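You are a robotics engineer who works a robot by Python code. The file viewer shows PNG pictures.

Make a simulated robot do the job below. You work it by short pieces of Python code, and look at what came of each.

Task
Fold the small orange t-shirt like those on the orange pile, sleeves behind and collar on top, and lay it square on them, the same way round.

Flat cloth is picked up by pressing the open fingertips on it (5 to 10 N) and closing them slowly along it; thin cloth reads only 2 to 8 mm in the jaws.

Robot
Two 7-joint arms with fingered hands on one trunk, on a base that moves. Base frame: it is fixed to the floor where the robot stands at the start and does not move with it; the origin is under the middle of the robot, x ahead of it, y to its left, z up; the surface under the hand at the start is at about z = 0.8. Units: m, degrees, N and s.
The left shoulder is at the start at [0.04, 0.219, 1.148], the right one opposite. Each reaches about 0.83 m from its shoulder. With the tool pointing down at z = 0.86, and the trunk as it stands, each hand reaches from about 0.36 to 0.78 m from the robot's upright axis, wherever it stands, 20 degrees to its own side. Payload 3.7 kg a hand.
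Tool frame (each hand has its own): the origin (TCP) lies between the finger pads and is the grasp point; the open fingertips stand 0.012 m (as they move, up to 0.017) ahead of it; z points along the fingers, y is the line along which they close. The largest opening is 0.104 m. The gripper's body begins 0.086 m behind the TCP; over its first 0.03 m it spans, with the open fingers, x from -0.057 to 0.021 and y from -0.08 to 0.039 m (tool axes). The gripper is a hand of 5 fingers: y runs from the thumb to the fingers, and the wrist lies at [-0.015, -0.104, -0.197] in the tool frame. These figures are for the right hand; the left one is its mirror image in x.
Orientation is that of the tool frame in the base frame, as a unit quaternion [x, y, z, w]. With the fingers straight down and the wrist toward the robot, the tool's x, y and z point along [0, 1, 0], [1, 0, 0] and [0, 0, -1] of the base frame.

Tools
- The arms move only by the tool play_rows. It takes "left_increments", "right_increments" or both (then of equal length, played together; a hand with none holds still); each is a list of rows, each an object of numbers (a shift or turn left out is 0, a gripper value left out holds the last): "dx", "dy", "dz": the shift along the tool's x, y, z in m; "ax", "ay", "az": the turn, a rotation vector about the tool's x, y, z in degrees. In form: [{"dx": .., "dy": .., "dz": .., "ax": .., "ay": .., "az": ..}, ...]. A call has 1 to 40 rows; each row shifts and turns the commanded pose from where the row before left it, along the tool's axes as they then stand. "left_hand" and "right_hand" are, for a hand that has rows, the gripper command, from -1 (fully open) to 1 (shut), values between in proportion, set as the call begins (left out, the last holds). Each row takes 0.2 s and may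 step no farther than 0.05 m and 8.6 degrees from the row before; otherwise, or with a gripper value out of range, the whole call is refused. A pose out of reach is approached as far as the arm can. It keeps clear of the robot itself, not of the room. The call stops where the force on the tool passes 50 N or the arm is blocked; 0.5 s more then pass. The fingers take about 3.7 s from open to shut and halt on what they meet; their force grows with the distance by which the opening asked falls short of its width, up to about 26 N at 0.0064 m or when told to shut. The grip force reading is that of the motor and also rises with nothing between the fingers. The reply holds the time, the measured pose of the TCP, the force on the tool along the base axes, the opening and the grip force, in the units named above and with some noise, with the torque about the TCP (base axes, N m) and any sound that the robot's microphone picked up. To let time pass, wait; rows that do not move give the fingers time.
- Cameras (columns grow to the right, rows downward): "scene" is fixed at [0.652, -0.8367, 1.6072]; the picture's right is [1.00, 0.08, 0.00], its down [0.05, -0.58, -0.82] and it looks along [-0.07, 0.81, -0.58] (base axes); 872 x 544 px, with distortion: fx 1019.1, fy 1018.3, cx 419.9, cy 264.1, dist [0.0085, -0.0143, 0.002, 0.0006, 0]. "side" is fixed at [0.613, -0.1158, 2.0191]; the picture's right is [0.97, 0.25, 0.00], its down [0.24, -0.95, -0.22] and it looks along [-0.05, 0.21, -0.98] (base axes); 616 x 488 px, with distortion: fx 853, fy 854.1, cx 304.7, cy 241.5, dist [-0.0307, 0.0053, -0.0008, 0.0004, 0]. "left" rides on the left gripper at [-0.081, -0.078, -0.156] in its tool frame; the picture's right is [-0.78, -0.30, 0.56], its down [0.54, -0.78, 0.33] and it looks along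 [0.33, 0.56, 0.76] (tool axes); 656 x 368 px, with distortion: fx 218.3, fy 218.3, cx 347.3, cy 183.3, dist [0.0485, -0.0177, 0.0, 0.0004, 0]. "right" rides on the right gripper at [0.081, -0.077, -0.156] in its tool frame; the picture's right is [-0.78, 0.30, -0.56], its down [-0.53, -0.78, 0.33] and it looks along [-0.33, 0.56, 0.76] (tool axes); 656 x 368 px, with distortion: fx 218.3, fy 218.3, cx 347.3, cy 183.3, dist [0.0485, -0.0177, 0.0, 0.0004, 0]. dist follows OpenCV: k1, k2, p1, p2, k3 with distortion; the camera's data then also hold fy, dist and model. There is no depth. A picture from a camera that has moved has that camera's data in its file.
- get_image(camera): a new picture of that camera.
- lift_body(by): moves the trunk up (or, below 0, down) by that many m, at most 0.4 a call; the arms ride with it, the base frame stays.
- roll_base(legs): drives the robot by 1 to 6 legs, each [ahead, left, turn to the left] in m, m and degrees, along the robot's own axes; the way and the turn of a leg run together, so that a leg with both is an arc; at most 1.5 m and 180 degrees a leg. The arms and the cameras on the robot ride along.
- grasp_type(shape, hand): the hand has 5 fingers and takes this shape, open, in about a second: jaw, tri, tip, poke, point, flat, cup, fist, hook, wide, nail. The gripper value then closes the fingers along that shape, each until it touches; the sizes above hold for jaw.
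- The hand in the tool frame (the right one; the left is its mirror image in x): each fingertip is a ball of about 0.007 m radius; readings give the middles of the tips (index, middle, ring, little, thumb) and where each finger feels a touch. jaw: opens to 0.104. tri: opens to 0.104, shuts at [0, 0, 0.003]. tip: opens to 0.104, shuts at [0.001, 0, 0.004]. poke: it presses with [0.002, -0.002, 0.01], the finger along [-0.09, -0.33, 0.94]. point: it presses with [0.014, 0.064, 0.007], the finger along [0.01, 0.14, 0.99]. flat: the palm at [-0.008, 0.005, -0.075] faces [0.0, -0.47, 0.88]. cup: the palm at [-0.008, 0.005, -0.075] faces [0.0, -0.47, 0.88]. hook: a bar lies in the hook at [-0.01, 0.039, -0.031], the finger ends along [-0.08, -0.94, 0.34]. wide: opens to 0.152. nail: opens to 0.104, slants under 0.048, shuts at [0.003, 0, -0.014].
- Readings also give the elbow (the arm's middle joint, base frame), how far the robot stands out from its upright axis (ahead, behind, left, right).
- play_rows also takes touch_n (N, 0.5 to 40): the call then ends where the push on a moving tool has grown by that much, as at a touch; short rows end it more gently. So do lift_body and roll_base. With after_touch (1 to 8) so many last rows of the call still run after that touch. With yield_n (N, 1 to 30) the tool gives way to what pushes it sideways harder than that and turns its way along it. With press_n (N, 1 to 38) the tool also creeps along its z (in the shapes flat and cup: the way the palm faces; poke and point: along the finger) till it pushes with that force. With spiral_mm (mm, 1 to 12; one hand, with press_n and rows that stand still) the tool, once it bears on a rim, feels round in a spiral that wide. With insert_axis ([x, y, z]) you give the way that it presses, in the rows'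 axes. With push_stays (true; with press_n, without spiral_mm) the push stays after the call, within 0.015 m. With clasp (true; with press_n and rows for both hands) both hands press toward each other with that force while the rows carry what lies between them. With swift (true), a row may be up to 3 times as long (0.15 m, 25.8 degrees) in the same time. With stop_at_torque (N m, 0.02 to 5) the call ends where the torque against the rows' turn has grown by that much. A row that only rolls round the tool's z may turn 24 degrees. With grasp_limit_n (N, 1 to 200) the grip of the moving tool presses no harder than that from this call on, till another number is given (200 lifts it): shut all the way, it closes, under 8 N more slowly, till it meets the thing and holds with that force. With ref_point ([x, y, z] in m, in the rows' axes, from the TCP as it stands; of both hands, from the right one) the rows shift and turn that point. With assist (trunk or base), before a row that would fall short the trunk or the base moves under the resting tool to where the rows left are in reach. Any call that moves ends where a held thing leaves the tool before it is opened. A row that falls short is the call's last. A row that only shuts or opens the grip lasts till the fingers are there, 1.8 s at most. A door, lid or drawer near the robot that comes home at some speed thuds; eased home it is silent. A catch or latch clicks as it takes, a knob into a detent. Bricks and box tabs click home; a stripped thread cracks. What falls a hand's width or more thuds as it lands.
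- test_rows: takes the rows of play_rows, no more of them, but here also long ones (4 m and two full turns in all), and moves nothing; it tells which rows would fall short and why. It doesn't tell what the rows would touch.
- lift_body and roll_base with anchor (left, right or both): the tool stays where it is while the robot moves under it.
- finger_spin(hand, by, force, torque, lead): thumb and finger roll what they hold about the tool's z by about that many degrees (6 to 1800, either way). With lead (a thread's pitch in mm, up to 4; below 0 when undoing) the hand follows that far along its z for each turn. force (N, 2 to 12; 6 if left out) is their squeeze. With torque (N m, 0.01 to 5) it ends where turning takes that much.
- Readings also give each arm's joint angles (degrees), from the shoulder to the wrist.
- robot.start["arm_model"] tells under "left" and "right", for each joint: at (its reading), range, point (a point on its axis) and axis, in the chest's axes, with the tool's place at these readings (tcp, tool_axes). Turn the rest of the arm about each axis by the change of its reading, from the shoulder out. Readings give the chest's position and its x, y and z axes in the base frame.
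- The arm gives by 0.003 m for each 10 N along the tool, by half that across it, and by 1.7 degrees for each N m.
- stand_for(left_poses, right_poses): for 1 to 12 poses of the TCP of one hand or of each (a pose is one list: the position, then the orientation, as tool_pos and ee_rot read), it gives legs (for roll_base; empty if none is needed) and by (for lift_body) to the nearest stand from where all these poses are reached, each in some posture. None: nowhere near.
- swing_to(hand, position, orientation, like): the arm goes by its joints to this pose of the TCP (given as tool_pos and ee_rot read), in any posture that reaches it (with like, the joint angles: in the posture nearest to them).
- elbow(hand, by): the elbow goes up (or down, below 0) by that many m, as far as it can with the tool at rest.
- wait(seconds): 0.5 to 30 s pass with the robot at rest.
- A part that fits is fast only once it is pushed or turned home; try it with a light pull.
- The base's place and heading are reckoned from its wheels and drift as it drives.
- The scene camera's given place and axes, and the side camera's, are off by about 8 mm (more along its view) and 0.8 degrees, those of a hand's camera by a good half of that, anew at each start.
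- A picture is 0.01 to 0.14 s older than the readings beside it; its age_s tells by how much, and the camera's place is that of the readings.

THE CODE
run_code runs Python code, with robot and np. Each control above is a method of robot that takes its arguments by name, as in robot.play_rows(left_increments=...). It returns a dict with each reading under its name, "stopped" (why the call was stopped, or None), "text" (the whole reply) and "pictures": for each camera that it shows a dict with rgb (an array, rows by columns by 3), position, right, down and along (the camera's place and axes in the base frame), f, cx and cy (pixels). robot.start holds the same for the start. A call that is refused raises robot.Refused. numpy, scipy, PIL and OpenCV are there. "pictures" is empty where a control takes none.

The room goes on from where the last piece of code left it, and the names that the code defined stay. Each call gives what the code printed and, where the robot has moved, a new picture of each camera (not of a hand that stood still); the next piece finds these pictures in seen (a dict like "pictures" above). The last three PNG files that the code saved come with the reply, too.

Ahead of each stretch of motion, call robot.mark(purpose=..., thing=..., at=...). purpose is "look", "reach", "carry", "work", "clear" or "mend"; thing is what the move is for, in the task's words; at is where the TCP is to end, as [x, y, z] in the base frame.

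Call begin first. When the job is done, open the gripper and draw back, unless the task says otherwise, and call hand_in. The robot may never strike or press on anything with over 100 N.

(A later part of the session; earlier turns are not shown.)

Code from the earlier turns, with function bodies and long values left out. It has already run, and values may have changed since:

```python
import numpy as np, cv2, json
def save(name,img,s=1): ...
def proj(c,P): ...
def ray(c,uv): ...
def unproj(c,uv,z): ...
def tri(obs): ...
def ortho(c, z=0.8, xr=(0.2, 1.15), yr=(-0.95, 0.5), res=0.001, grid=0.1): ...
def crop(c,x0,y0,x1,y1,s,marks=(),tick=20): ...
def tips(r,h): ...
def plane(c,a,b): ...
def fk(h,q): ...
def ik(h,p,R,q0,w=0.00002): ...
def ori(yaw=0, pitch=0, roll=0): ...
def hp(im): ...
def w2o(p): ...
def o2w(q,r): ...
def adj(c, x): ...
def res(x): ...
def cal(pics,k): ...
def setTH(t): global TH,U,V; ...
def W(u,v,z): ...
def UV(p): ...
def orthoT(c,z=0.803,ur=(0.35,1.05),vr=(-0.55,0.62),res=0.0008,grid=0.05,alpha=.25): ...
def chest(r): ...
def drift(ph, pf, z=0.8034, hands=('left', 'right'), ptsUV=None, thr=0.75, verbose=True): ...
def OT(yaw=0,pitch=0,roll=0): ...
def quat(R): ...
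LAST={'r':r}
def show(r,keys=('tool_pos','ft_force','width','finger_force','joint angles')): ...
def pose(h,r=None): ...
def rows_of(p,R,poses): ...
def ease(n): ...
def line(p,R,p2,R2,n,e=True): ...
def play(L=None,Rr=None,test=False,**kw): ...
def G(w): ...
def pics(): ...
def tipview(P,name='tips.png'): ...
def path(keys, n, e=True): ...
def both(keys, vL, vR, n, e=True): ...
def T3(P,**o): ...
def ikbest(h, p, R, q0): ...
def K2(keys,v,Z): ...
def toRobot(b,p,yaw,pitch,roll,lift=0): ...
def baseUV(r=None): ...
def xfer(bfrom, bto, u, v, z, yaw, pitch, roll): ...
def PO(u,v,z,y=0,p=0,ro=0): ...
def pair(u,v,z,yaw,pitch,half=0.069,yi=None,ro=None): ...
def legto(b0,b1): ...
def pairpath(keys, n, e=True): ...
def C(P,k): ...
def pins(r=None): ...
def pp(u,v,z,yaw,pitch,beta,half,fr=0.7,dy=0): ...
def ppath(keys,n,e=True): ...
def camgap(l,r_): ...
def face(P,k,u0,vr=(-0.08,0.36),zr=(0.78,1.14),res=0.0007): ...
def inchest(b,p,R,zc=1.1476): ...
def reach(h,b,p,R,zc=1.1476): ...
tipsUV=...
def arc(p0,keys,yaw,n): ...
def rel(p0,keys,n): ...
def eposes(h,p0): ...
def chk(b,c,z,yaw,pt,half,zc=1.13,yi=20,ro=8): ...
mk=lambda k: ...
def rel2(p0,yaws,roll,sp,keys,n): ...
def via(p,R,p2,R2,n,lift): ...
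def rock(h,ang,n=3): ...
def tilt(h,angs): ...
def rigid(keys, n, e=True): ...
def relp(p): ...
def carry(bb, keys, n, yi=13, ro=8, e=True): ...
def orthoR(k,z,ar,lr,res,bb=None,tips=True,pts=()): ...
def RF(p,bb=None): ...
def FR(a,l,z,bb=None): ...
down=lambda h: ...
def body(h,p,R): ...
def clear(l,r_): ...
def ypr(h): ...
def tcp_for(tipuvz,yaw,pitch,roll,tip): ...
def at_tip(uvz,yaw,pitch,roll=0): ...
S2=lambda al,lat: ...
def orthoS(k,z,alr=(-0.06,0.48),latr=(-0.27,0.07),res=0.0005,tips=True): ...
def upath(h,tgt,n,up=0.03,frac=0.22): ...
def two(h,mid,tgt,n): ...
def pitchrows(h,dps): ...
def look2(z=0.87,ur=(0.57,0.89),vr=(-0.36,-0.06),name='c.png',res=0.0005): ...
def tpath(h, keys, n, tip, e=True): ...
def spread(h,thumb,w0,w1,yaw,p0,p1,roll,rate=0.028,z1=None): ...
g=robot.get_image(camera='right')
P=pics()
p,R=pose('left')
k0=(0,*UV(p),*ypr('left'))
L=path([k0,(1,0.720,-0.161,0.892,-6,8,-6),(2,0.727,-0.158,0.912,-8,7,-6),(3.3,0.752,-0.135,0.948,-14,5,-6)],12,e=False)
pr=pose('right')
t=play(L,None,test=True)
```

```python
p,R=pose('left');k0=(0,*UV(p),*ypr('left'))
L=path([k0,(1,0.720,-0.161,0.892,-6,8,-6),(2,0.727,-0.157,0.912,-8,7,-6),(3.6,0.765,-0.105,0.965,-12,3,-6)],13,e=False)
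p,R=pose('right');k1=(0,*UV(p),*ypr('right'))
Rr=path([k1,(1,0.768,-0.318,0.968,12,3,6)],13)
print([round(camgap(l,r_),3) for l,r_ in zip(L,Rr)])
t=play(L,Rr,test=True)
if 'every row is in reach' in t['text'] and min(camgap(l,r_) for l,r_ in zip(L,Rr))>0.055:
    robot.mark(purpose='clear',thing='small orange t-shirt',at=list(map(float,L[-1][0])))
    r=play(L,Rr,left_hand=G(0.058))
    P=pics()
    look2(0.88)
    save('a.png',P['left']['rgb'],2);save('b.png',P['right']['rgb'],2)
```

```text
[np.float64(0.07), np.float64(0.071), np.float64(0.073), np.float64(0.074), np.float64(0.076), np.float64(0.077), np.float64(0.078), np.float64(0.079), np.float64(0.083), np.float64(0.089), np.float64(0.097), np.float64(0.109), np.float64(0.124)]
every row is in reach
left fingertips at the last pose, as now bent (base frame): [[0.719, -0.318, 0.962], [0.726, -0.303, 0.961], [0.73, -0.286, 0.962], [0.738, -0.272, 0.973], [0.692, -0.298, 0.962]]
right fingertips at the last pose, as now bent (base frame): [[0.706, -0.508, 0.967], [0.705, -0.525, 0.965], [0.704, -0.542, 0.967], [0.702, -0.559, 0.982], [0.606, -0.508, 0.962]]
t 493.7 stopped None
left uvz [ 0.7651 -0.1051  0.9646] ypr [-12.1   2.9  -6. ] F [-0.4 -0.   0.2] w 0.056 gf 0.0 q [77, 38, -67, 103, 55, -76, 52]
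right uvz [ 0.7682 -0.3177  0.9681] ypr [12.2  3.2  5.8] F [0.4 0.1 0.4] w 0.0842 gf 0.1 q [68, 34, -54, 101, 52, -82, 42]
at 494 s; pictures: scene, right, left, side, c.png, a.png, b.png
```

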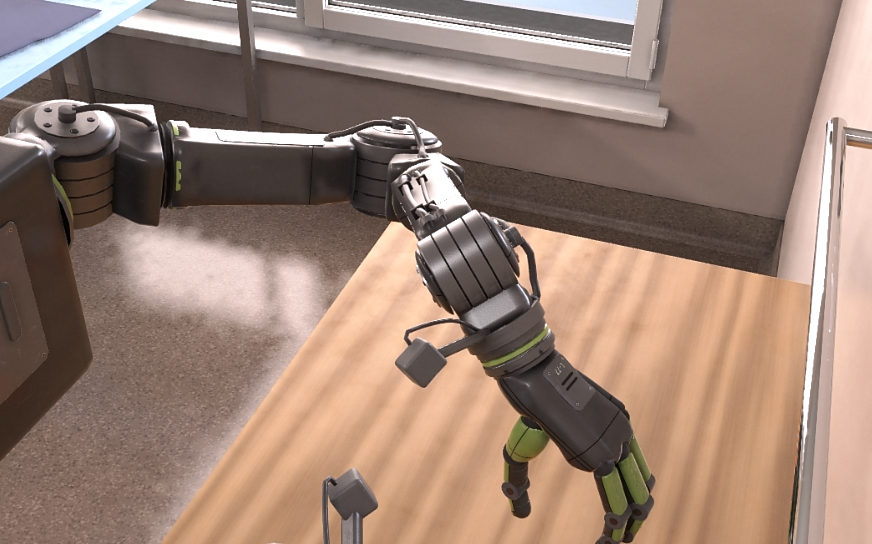

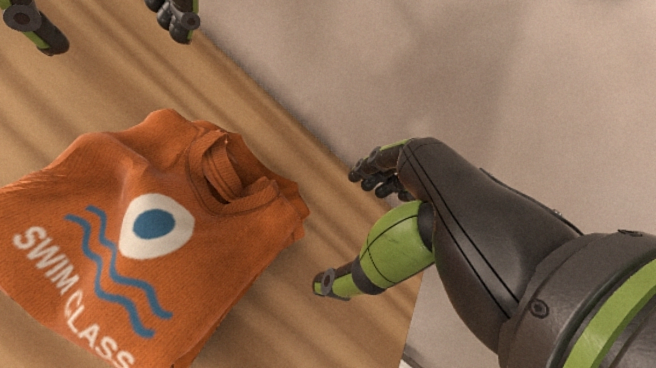

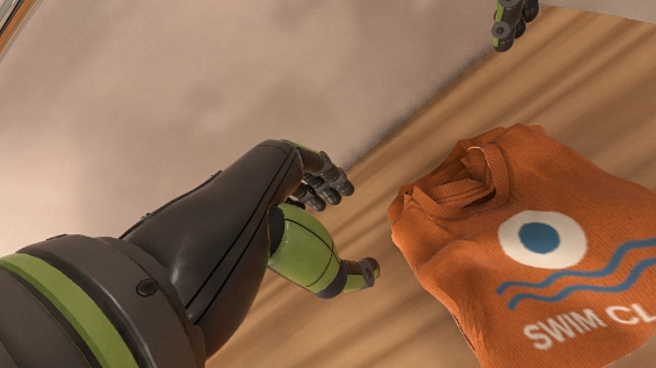

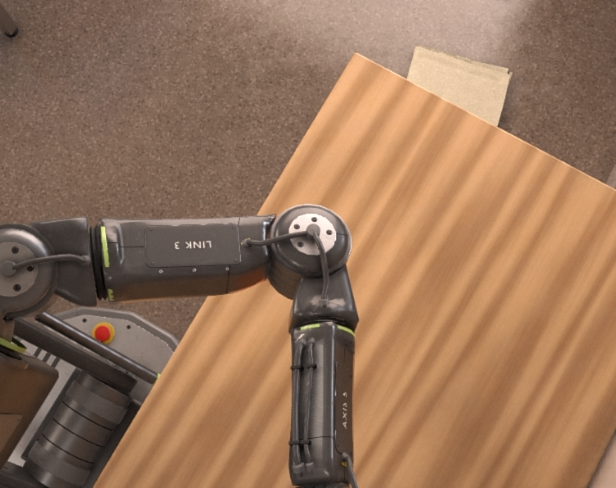

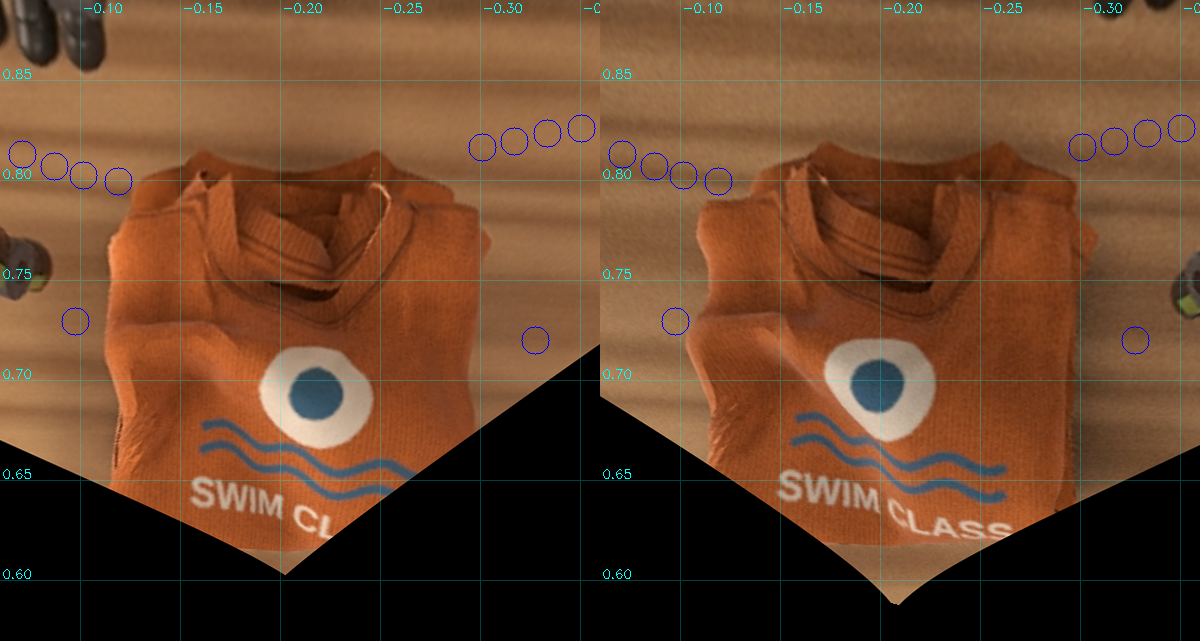

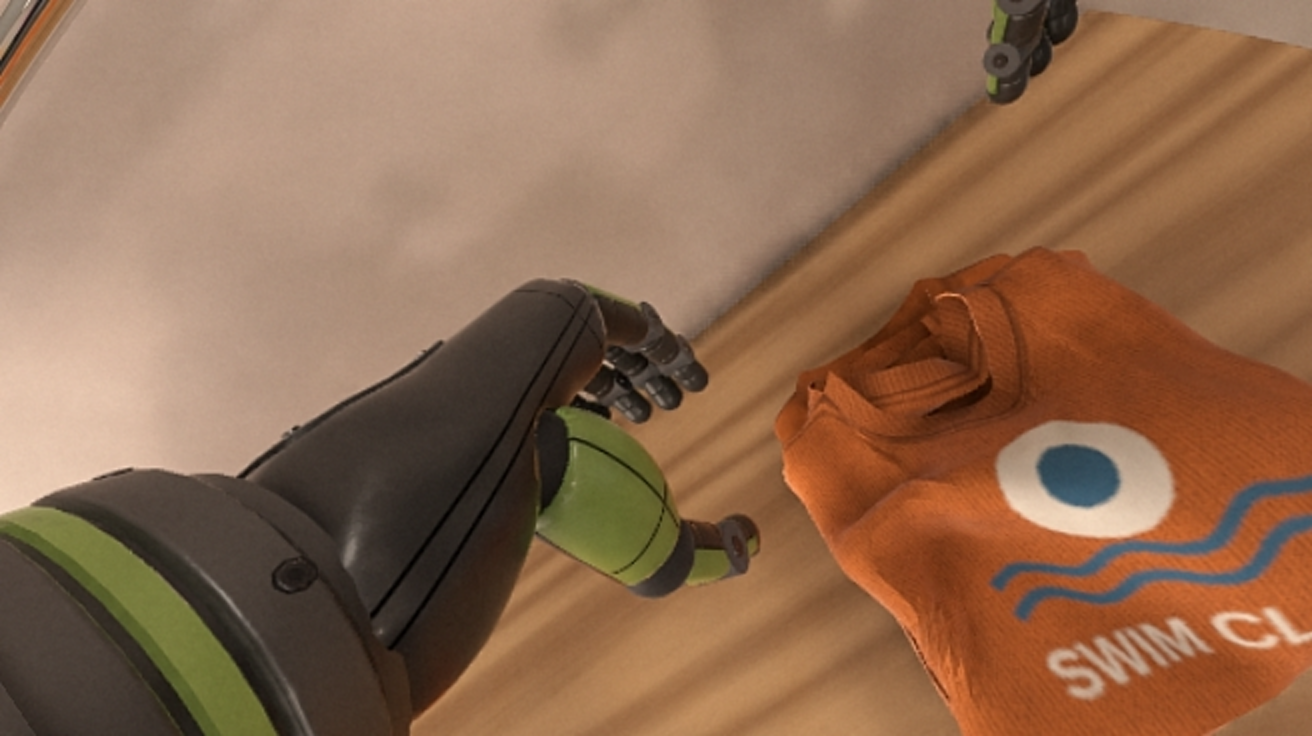

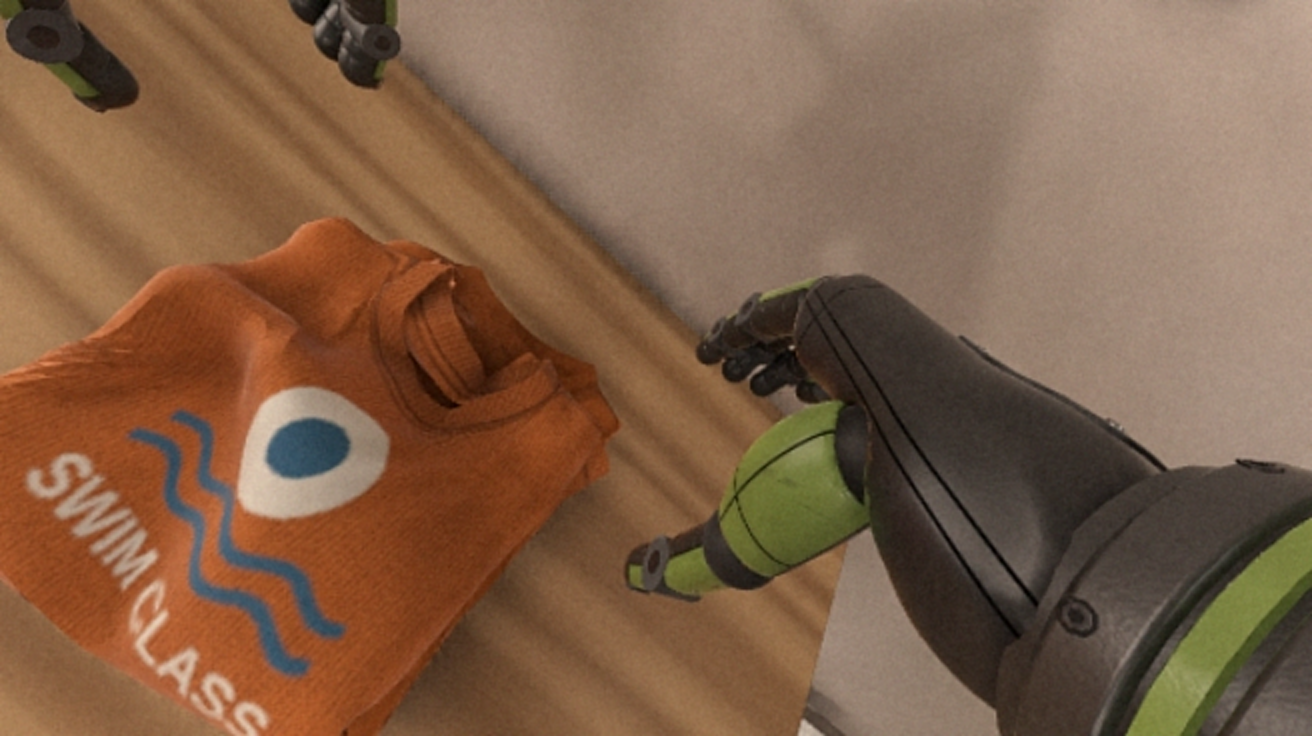

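```python
save('a.png',crop(P['left'],376,110,656,368,4));save('b.png',crop(P['right'],0,95,320,368,4))
for k in ('left','right'): print(k,UV(np.array(P[k]['position'])))
print('logo');T3(P,left=(538.5,238),right=(154,224))
print('wave1 L');T3(P,left=(498,293),right=(87,208))
print('wave2 L');T3(P,left=(509,308),right=(65,217))
print('pile collar tip R');T3(P,left=(460,140),right=(298,183))
print('pile collar tip L');T3(P,left=(401,187),right=(240,134))
look2(0.85,name='c.png')
```

```text
left [ 0.66814187 -0.15020992  1.123     ]
right [ 0.6702958  -0.27248126  1.1254    ]
logo
[ 0.6915 -0.2086  0.9113] [[-3.1, -2.6], [-3.2, 2.4]]
wave1 L
[ 0.6782 -0.1613  0.8852] [[-1.6, -1.8], [-2.3, 1.4]]
wave2 L
[ 0.6667 -0.1597  0.8872] [[-1.4, -1.6], [-2.0, 1.2]]
pile collar tip R
[ 0.8332 -0.2618  0.8524] [[-1.6, -1.8], [-1.5, 1.6]]
pile collar tip L
[ 0.8319 -0.1631  0.8541] [[-1.3, -1.7], [-1.6, 1.5]]
at 494 s; pictures: a.png, b.png, c.png
```

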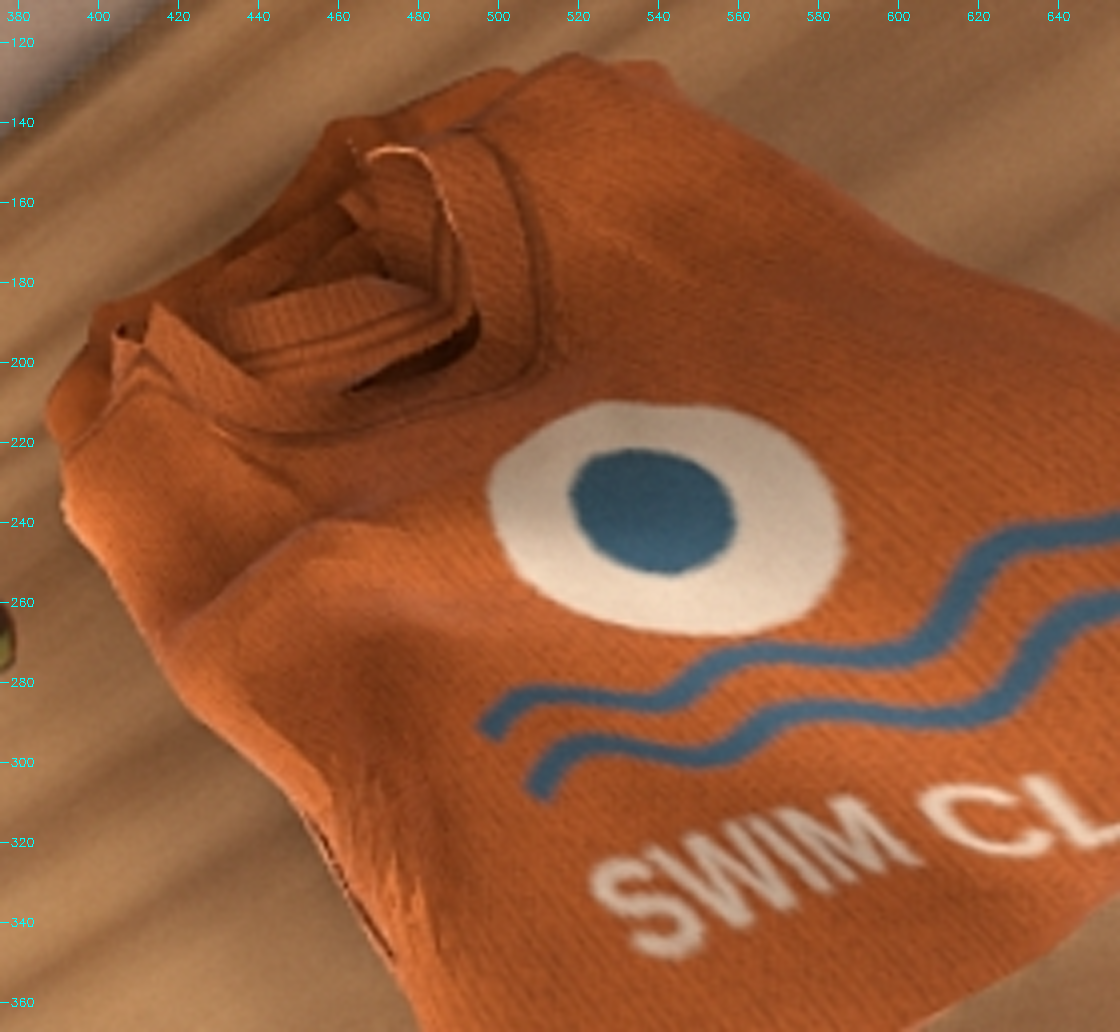

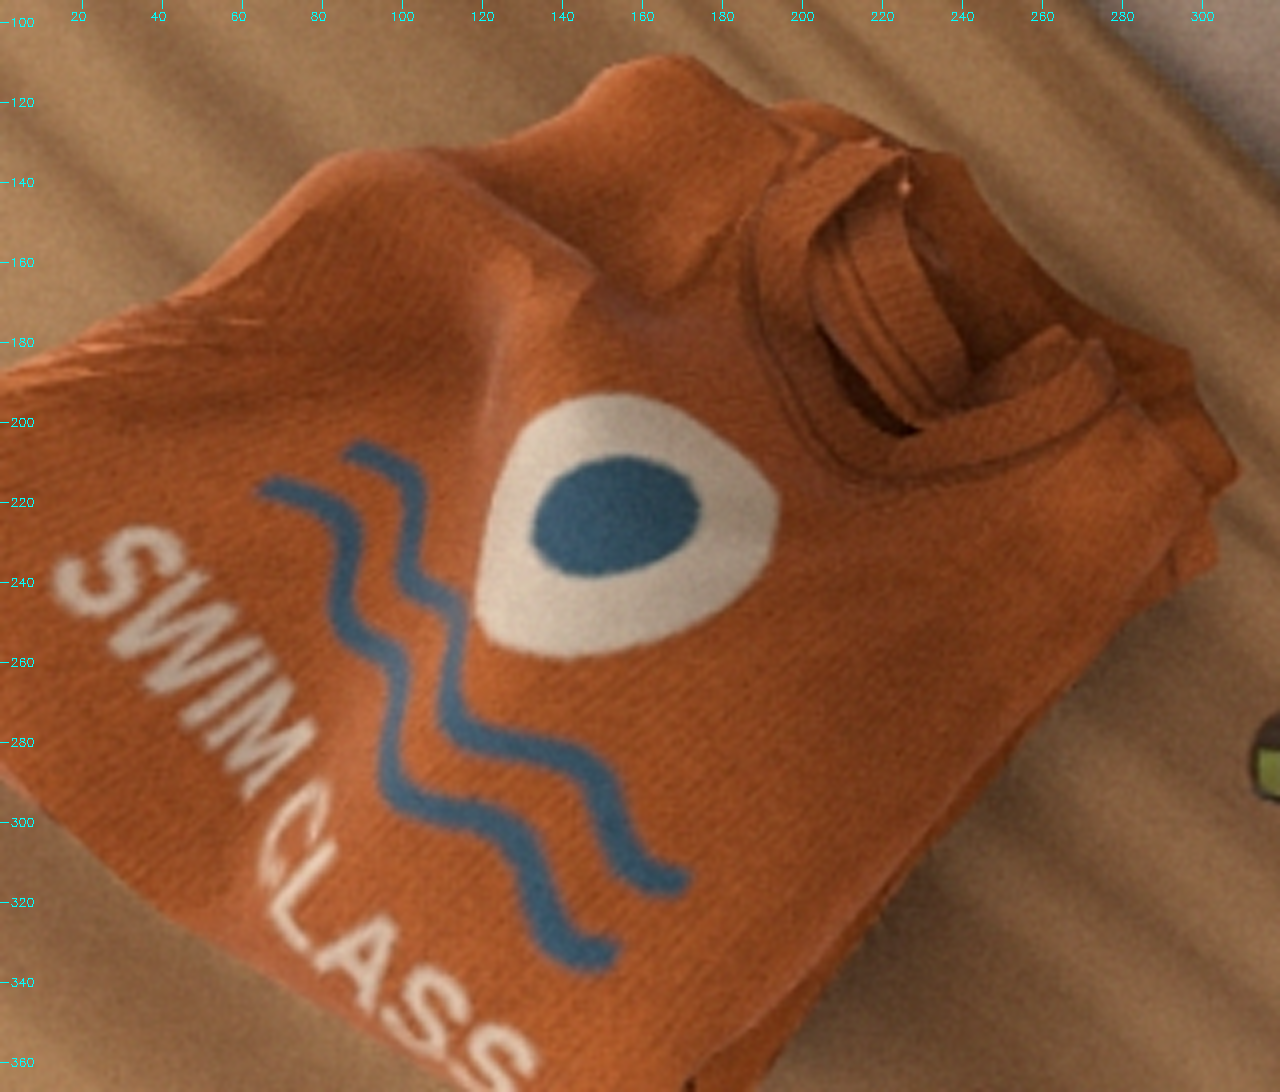

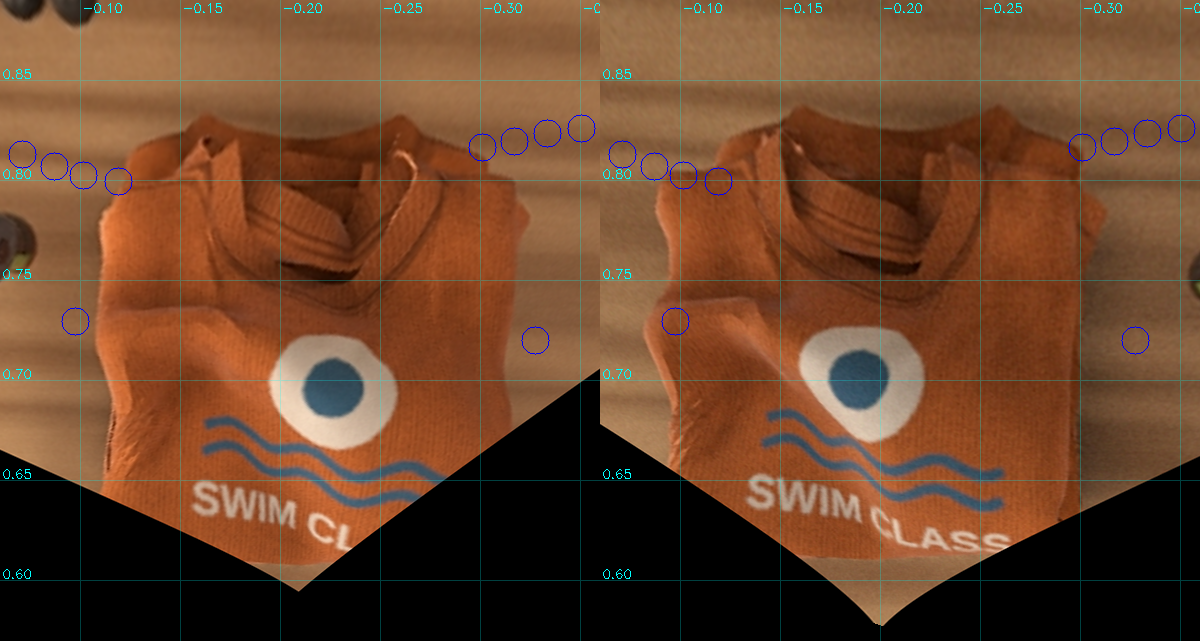

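```python
p,R=pose('left');k0=(0,*UV(p),*ypr('left'))
p,R=pose('right');k1=(0,*UV(p),*ypr('right'))
L=path([k0,(1,0.768,-0.135,0.958,-50,2,-3),(2,0.757,-0.200,0.935,-86,0,0),(2.7,0.755,-0.205,0.905,-88,0,0)],18)
Rr=path([k1,(1,0.690,-0.290,0.962,48,2,3),(2,0.648,-0.214,0.940,82,0,0),(2.7,0.646,-0.207,0.905,85,0,0)],18)
print([round(camgap(l,r_),3) for l,r_ in zip(L,Rr)]);print([round(clear(l,r_),3) for l,r_ in zip(L,Rr)])
t=play(L,Rr,test=True)
```

```text
[np.float64(0.132), np.float64(0.143), np.float64(0.156), np.float64(0.17), np.float64(0.183), np.float64(0.196), np.float64(0.209), np.float64(0.217), np.float64(0.219), np.float64(0.215), np.float64(0.209), np.float64(0.204), np.float64(0.202), np.float64(0.201), np.float64(0.2), np.float64(0.199), np.float64(0.199), np.float64(0.199)]
[np.float64(0.082), np.float64(0.093), np.float64(0.106), np.float64(0.119), np.float64(0.113), np.float64(0.101), np.float64(0.091), np.float64(0.076), np.float64(0.045), np.float64(0.027), np.float64(0.03), np.float64(0.033), np.float64(0.032), np.float64(0.032), np.float64(0.032), np.float64(0.032), np.float64(0.033), np.float64(0.033)]
every row is in reach
left fingertips at the last pose, as now bent (base frame): [[0.658, -0.433, 0.9], [0.675, -0.437, 0.9], [0.69, -0.441, 0.903], [0.704, -0.447, 0.916], [0.681, -0.363, 0.901]]
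right fingertips at the last pose, as now bent (base frame): [[0.58, -0.323, 0.902], [0.596, -0.329, 0.902], [0.611, -0.335, 0.905], [0.626, -0.34, 0.922], [0.55, -0.419, 0.903]]
at 494 s; pictures: scene, side
```

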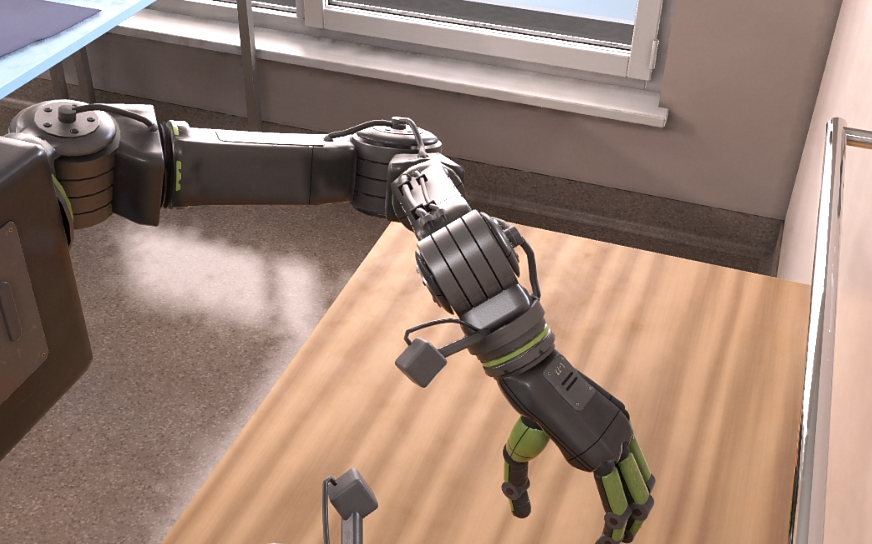

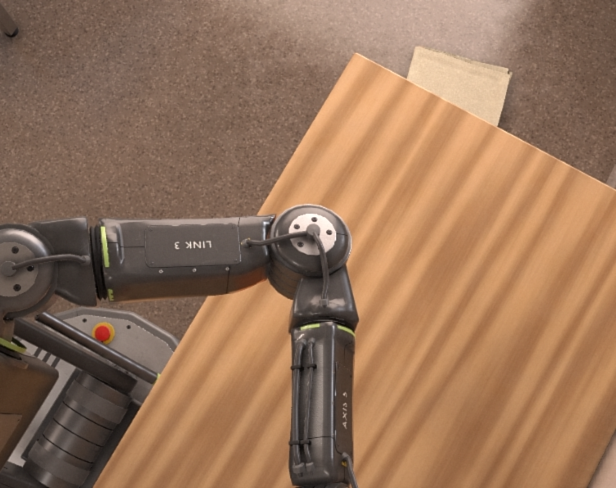

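```python
L=path([k0,(1,0.768,-0.135,0.958,-50,2,-3),(2,0.757,-0.200,0.935,-86,0,0),(2.5,0.755,-0.205,0.912,-88,0,0)],19)
Rr=path([k1,(1,0.690,-0.290,0.962,48,2,3),(2,0.648,-0.214,0.945,82,0,0),(2.5,0.646,-0.207,0.922,85,0,0)],19)
def mx(h,X):
    rw=rows_of(*pose(h),X);return len(rw),max(np.linalg.norm([q.get(k,0) for k in('ax','ay','az')]) for q in rw),max(np.linalg.norm([q.get(k,0) for k in('dx','dy','dz')]) for q in rw)
print(mx('left',L),mx('right',Rr))
if mx('left',L)[1]<8.5 and mx('right',Rr)[1]<8.5:
    robot.mark(purpose='reach',thing='fold and shoulders of the small orange t-shirt',at=list(map(float,L[-1][0])))
    r=play(L,Rr,left_hand=G(0.102),right_hand=G(0.09))
    P=pics()
    look2(0.885)
    save('a.png',P['left']['rgb'],2);save('b.png',P['right']['rgb'],2)
    for h in ('left','right'): print(tipsUV(h).round(3),UV(np.array(r[h+'_moment'])).round(3))
```

```text
(19, np.float64(7.44603709164), np.float64(0.01425427207759584)) (19, np.float64(6.876601448353317), np.float64(0.018133175373427783))
t 497.9 stopped None
left uvz [ 0.7548 -0.2056  0.9117] ypr [-87.6  -0.    0. ] F [-0.5  0.1  0.1] w 0.095 gf 0.0 q [75, 18, -66, 69, 93, -74, -42]
right uvz [ 0.6462 -0.2073  0.9226] ypr [85.   0.2  0.4] F [0.6 0.1 0.5] w 0.089 gf 0.0 q [64, 26, -57, 101, 83, -79, -20]
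[[ 0.751 -0.262  0.91 ]
 [ 0.768 -0.263  0.908]
 [ 0.785 -0.262  0.911]
 [ 0.8   -0.261  0.931]
 [ 0.753 -0.147  0.91 ]] [ 0.014 -0.089  0.04 ]
[[ 0.644 -0.155  0.919]
 [ 0.662 -0.157  0.919]
 [ 0.677 -0.156  0.922]
 [ 0.694 -0.159  0.939]
 [ 0.642 -0.259  0.92 ]] [-0.043  0.081  0.05 ]
at 498 s; pictures: scene, right, left, side, c.png, a.png, b.png
```

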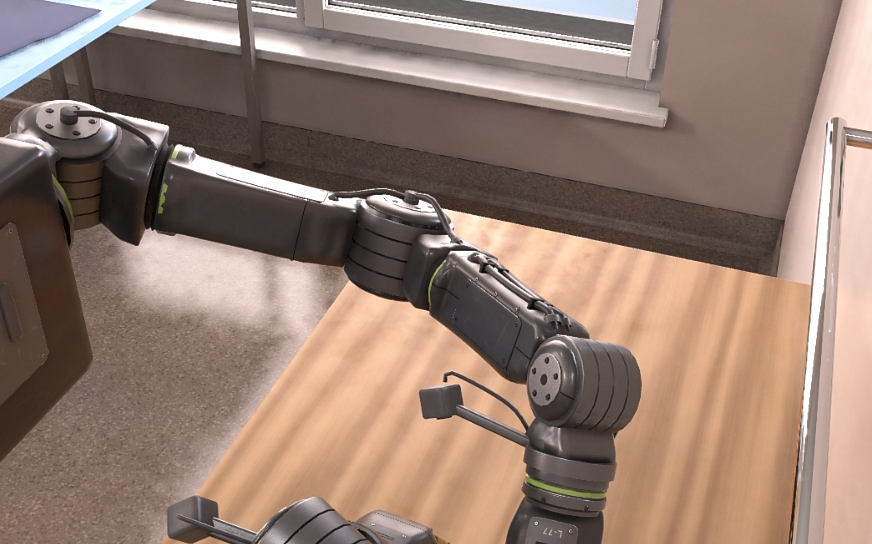

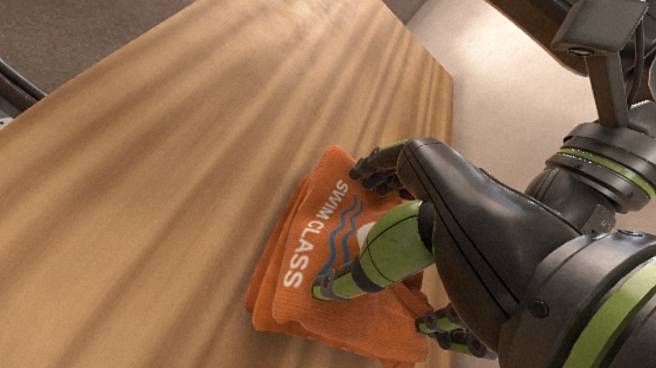

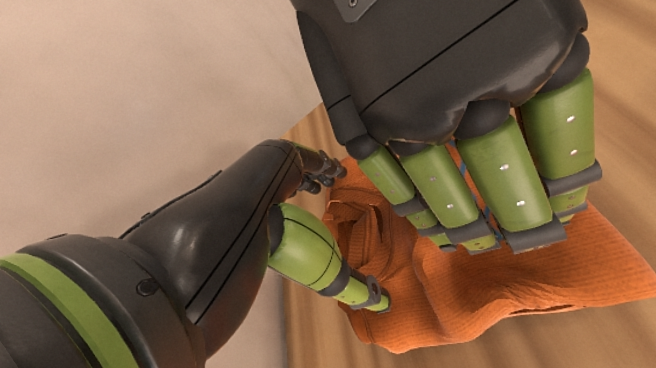

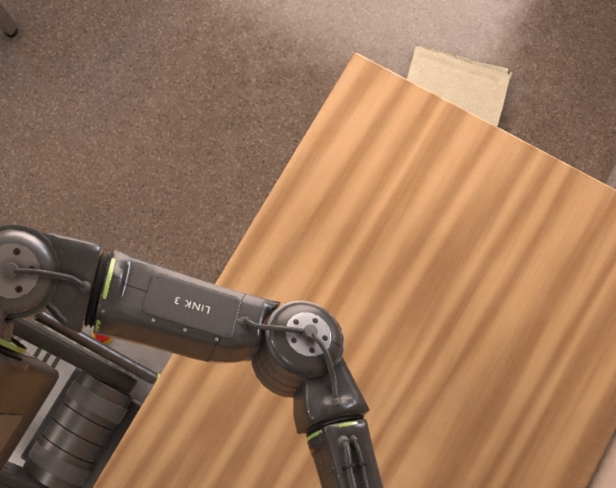

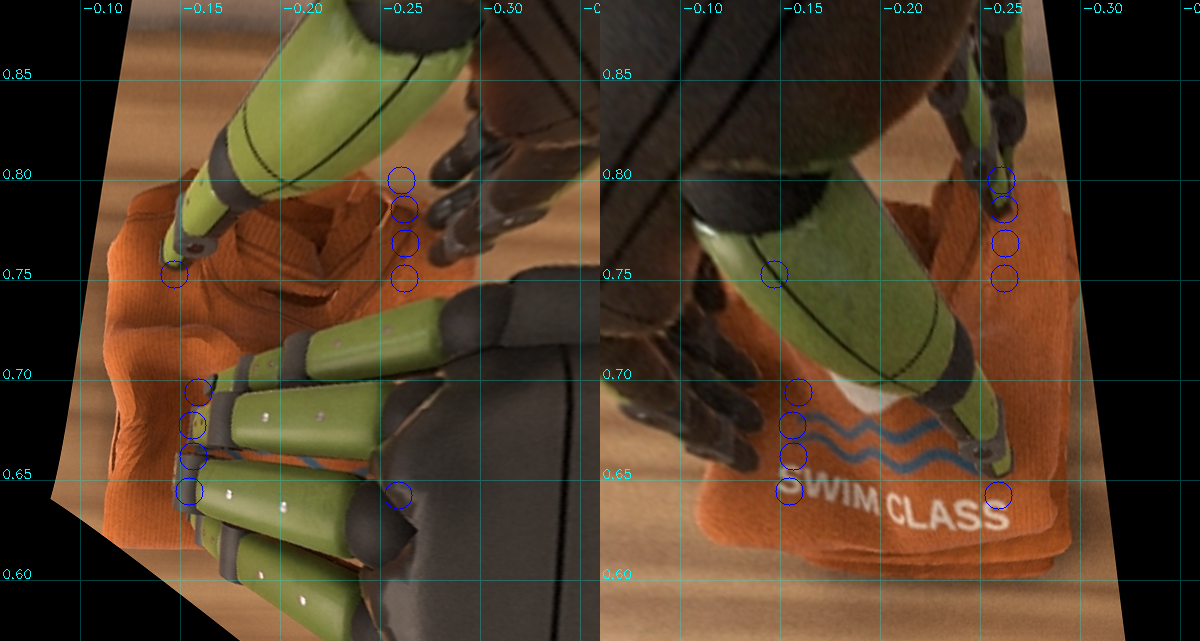

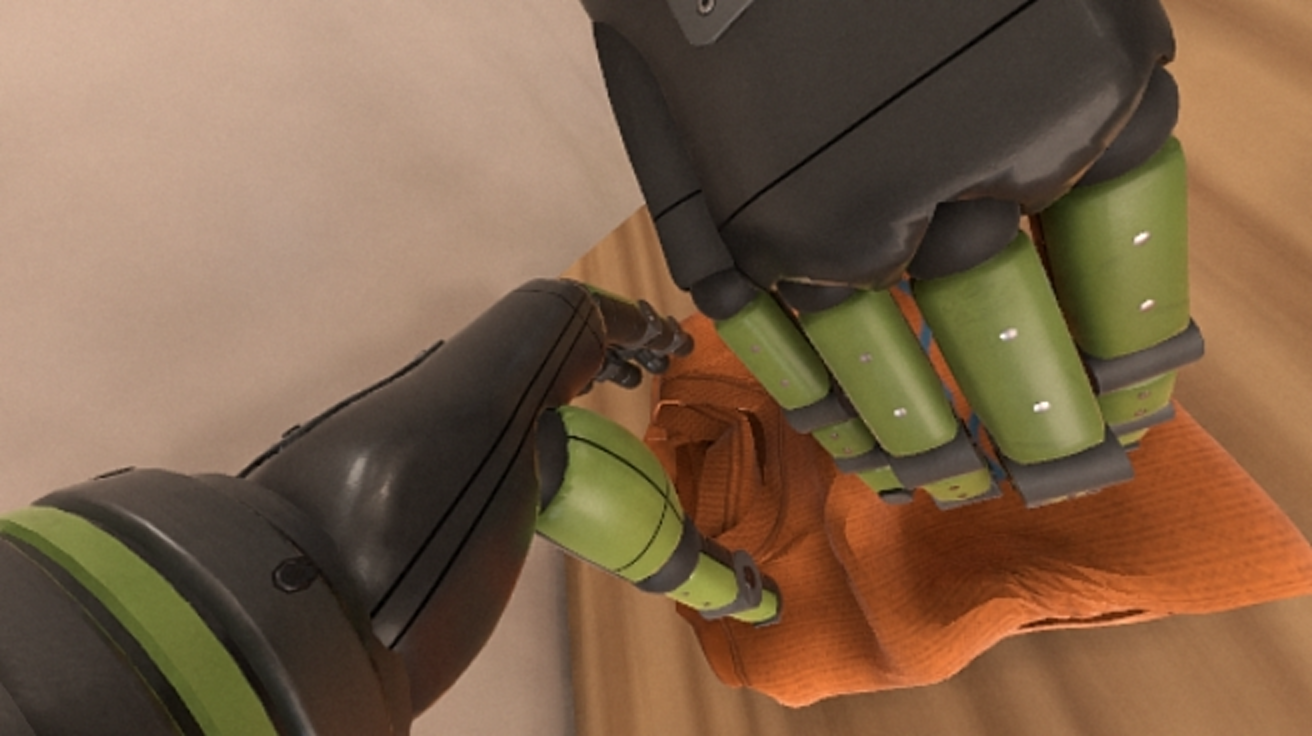

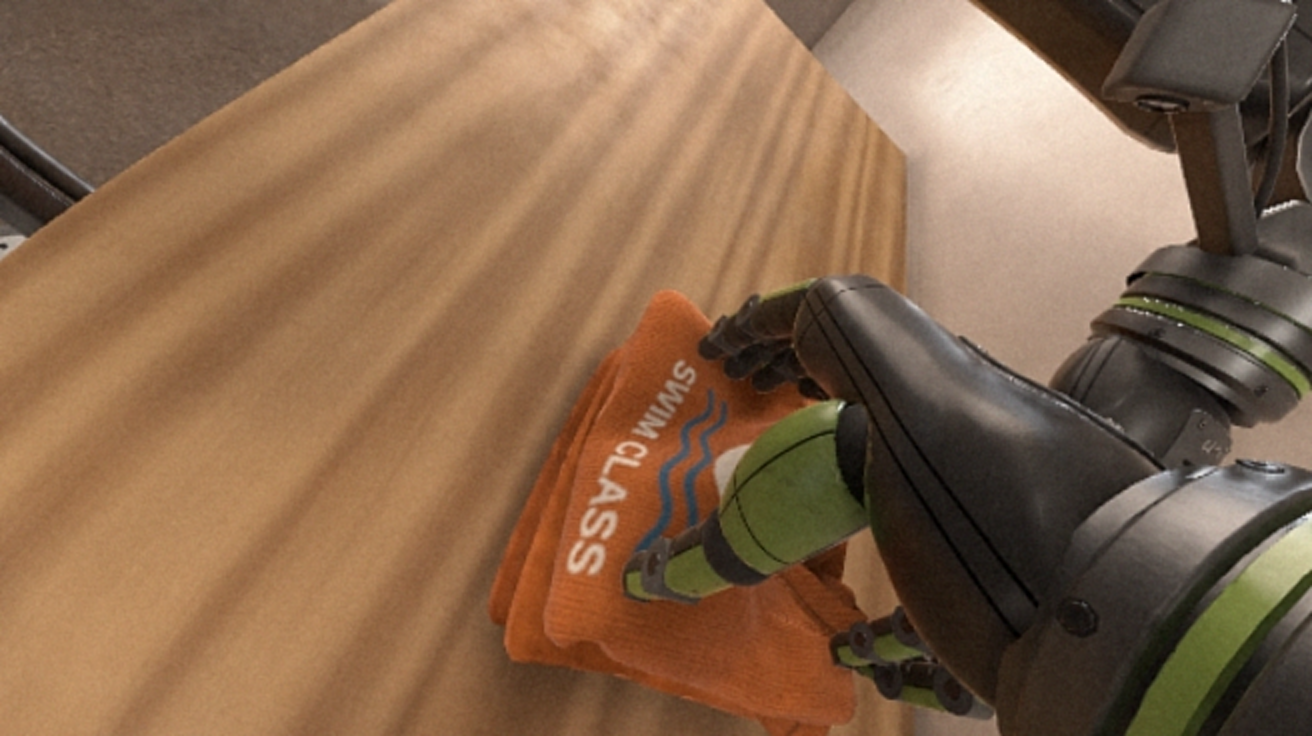

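```python
p,R=pose('left');k0=(0,*UV(p),*ypr('left'))
p,R=pose('right');k1=(0,*UV(p),*ypr('right'))
L=path([k0,(1,0.755,-0.207,0.895,-88,0,0),(2,0.755,-0.207,0.893,-88,0,0)],10,e=False)
Rr=path([k1,(1,0.646,-0.207,0.872,85,0,0)],10,e=False)
robot.mark(purpose='work',thing='fold of the small orange t-shirt',at=list(map(float,W(0.646,-0.207,0.882))))
r=play(L,Rr,touch_n=3)
P=pics()
look2(0.88)
save('a.png',P['left']['rgb'],2);save('b.png',P['right']['rgb'],2)
for h in ('left','right'): print(tipsUV(h).round(3),UV(np.array(r[h+'_moment'])).round(3))
print([l for l in LAST['r']['text'].split('\n') if 'touch' in l])
```

```text
t 500.4 stopped stopped in row 9 (right hand): the force on the tool changed by as much as was asked; the commanded pose now lies on the row's line, as far along as the tool got
left uvz [ 0.7544 -0.2062  0.894 ] ypr [-88.1  -0.    0. ] F [-0.5 -0.2  0.5] w 0.095 gf 0.1 q [73, 18, -66, 69, 92, -73, -43]
right uvz [ 0.6458 -0.2067  0.8856] ypr [84.9  0.2  0.2] F [ 0.4 -0.2  3.1] w 0.0886 gf 0.0 q [61, 27, -60, 100, 81, -75, -23]
[[ 0.75  -0.263  0.892]
 [ 0.768 -0.263  0.891]
 [ 0.785 -0.263  0.893]
 [ 0.799 -0.262  0.913]
 [ 0.753 -0.148  0.892]] [ 0.056 -0.088  0.01 ]
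[[ 0.644 -0.154  0.882]
 [ 0.662 -0.156  0.882]
 [ 0.677 -0.156  0.885]
 [ 0.693 -0.159  0.902]
 [ 0.642 -0.259  0.883]] [-0.079  0.061  0.06 ]
[]
at 500 s; pictures: scene, right, left, side, c.png, a.png, b.png
```

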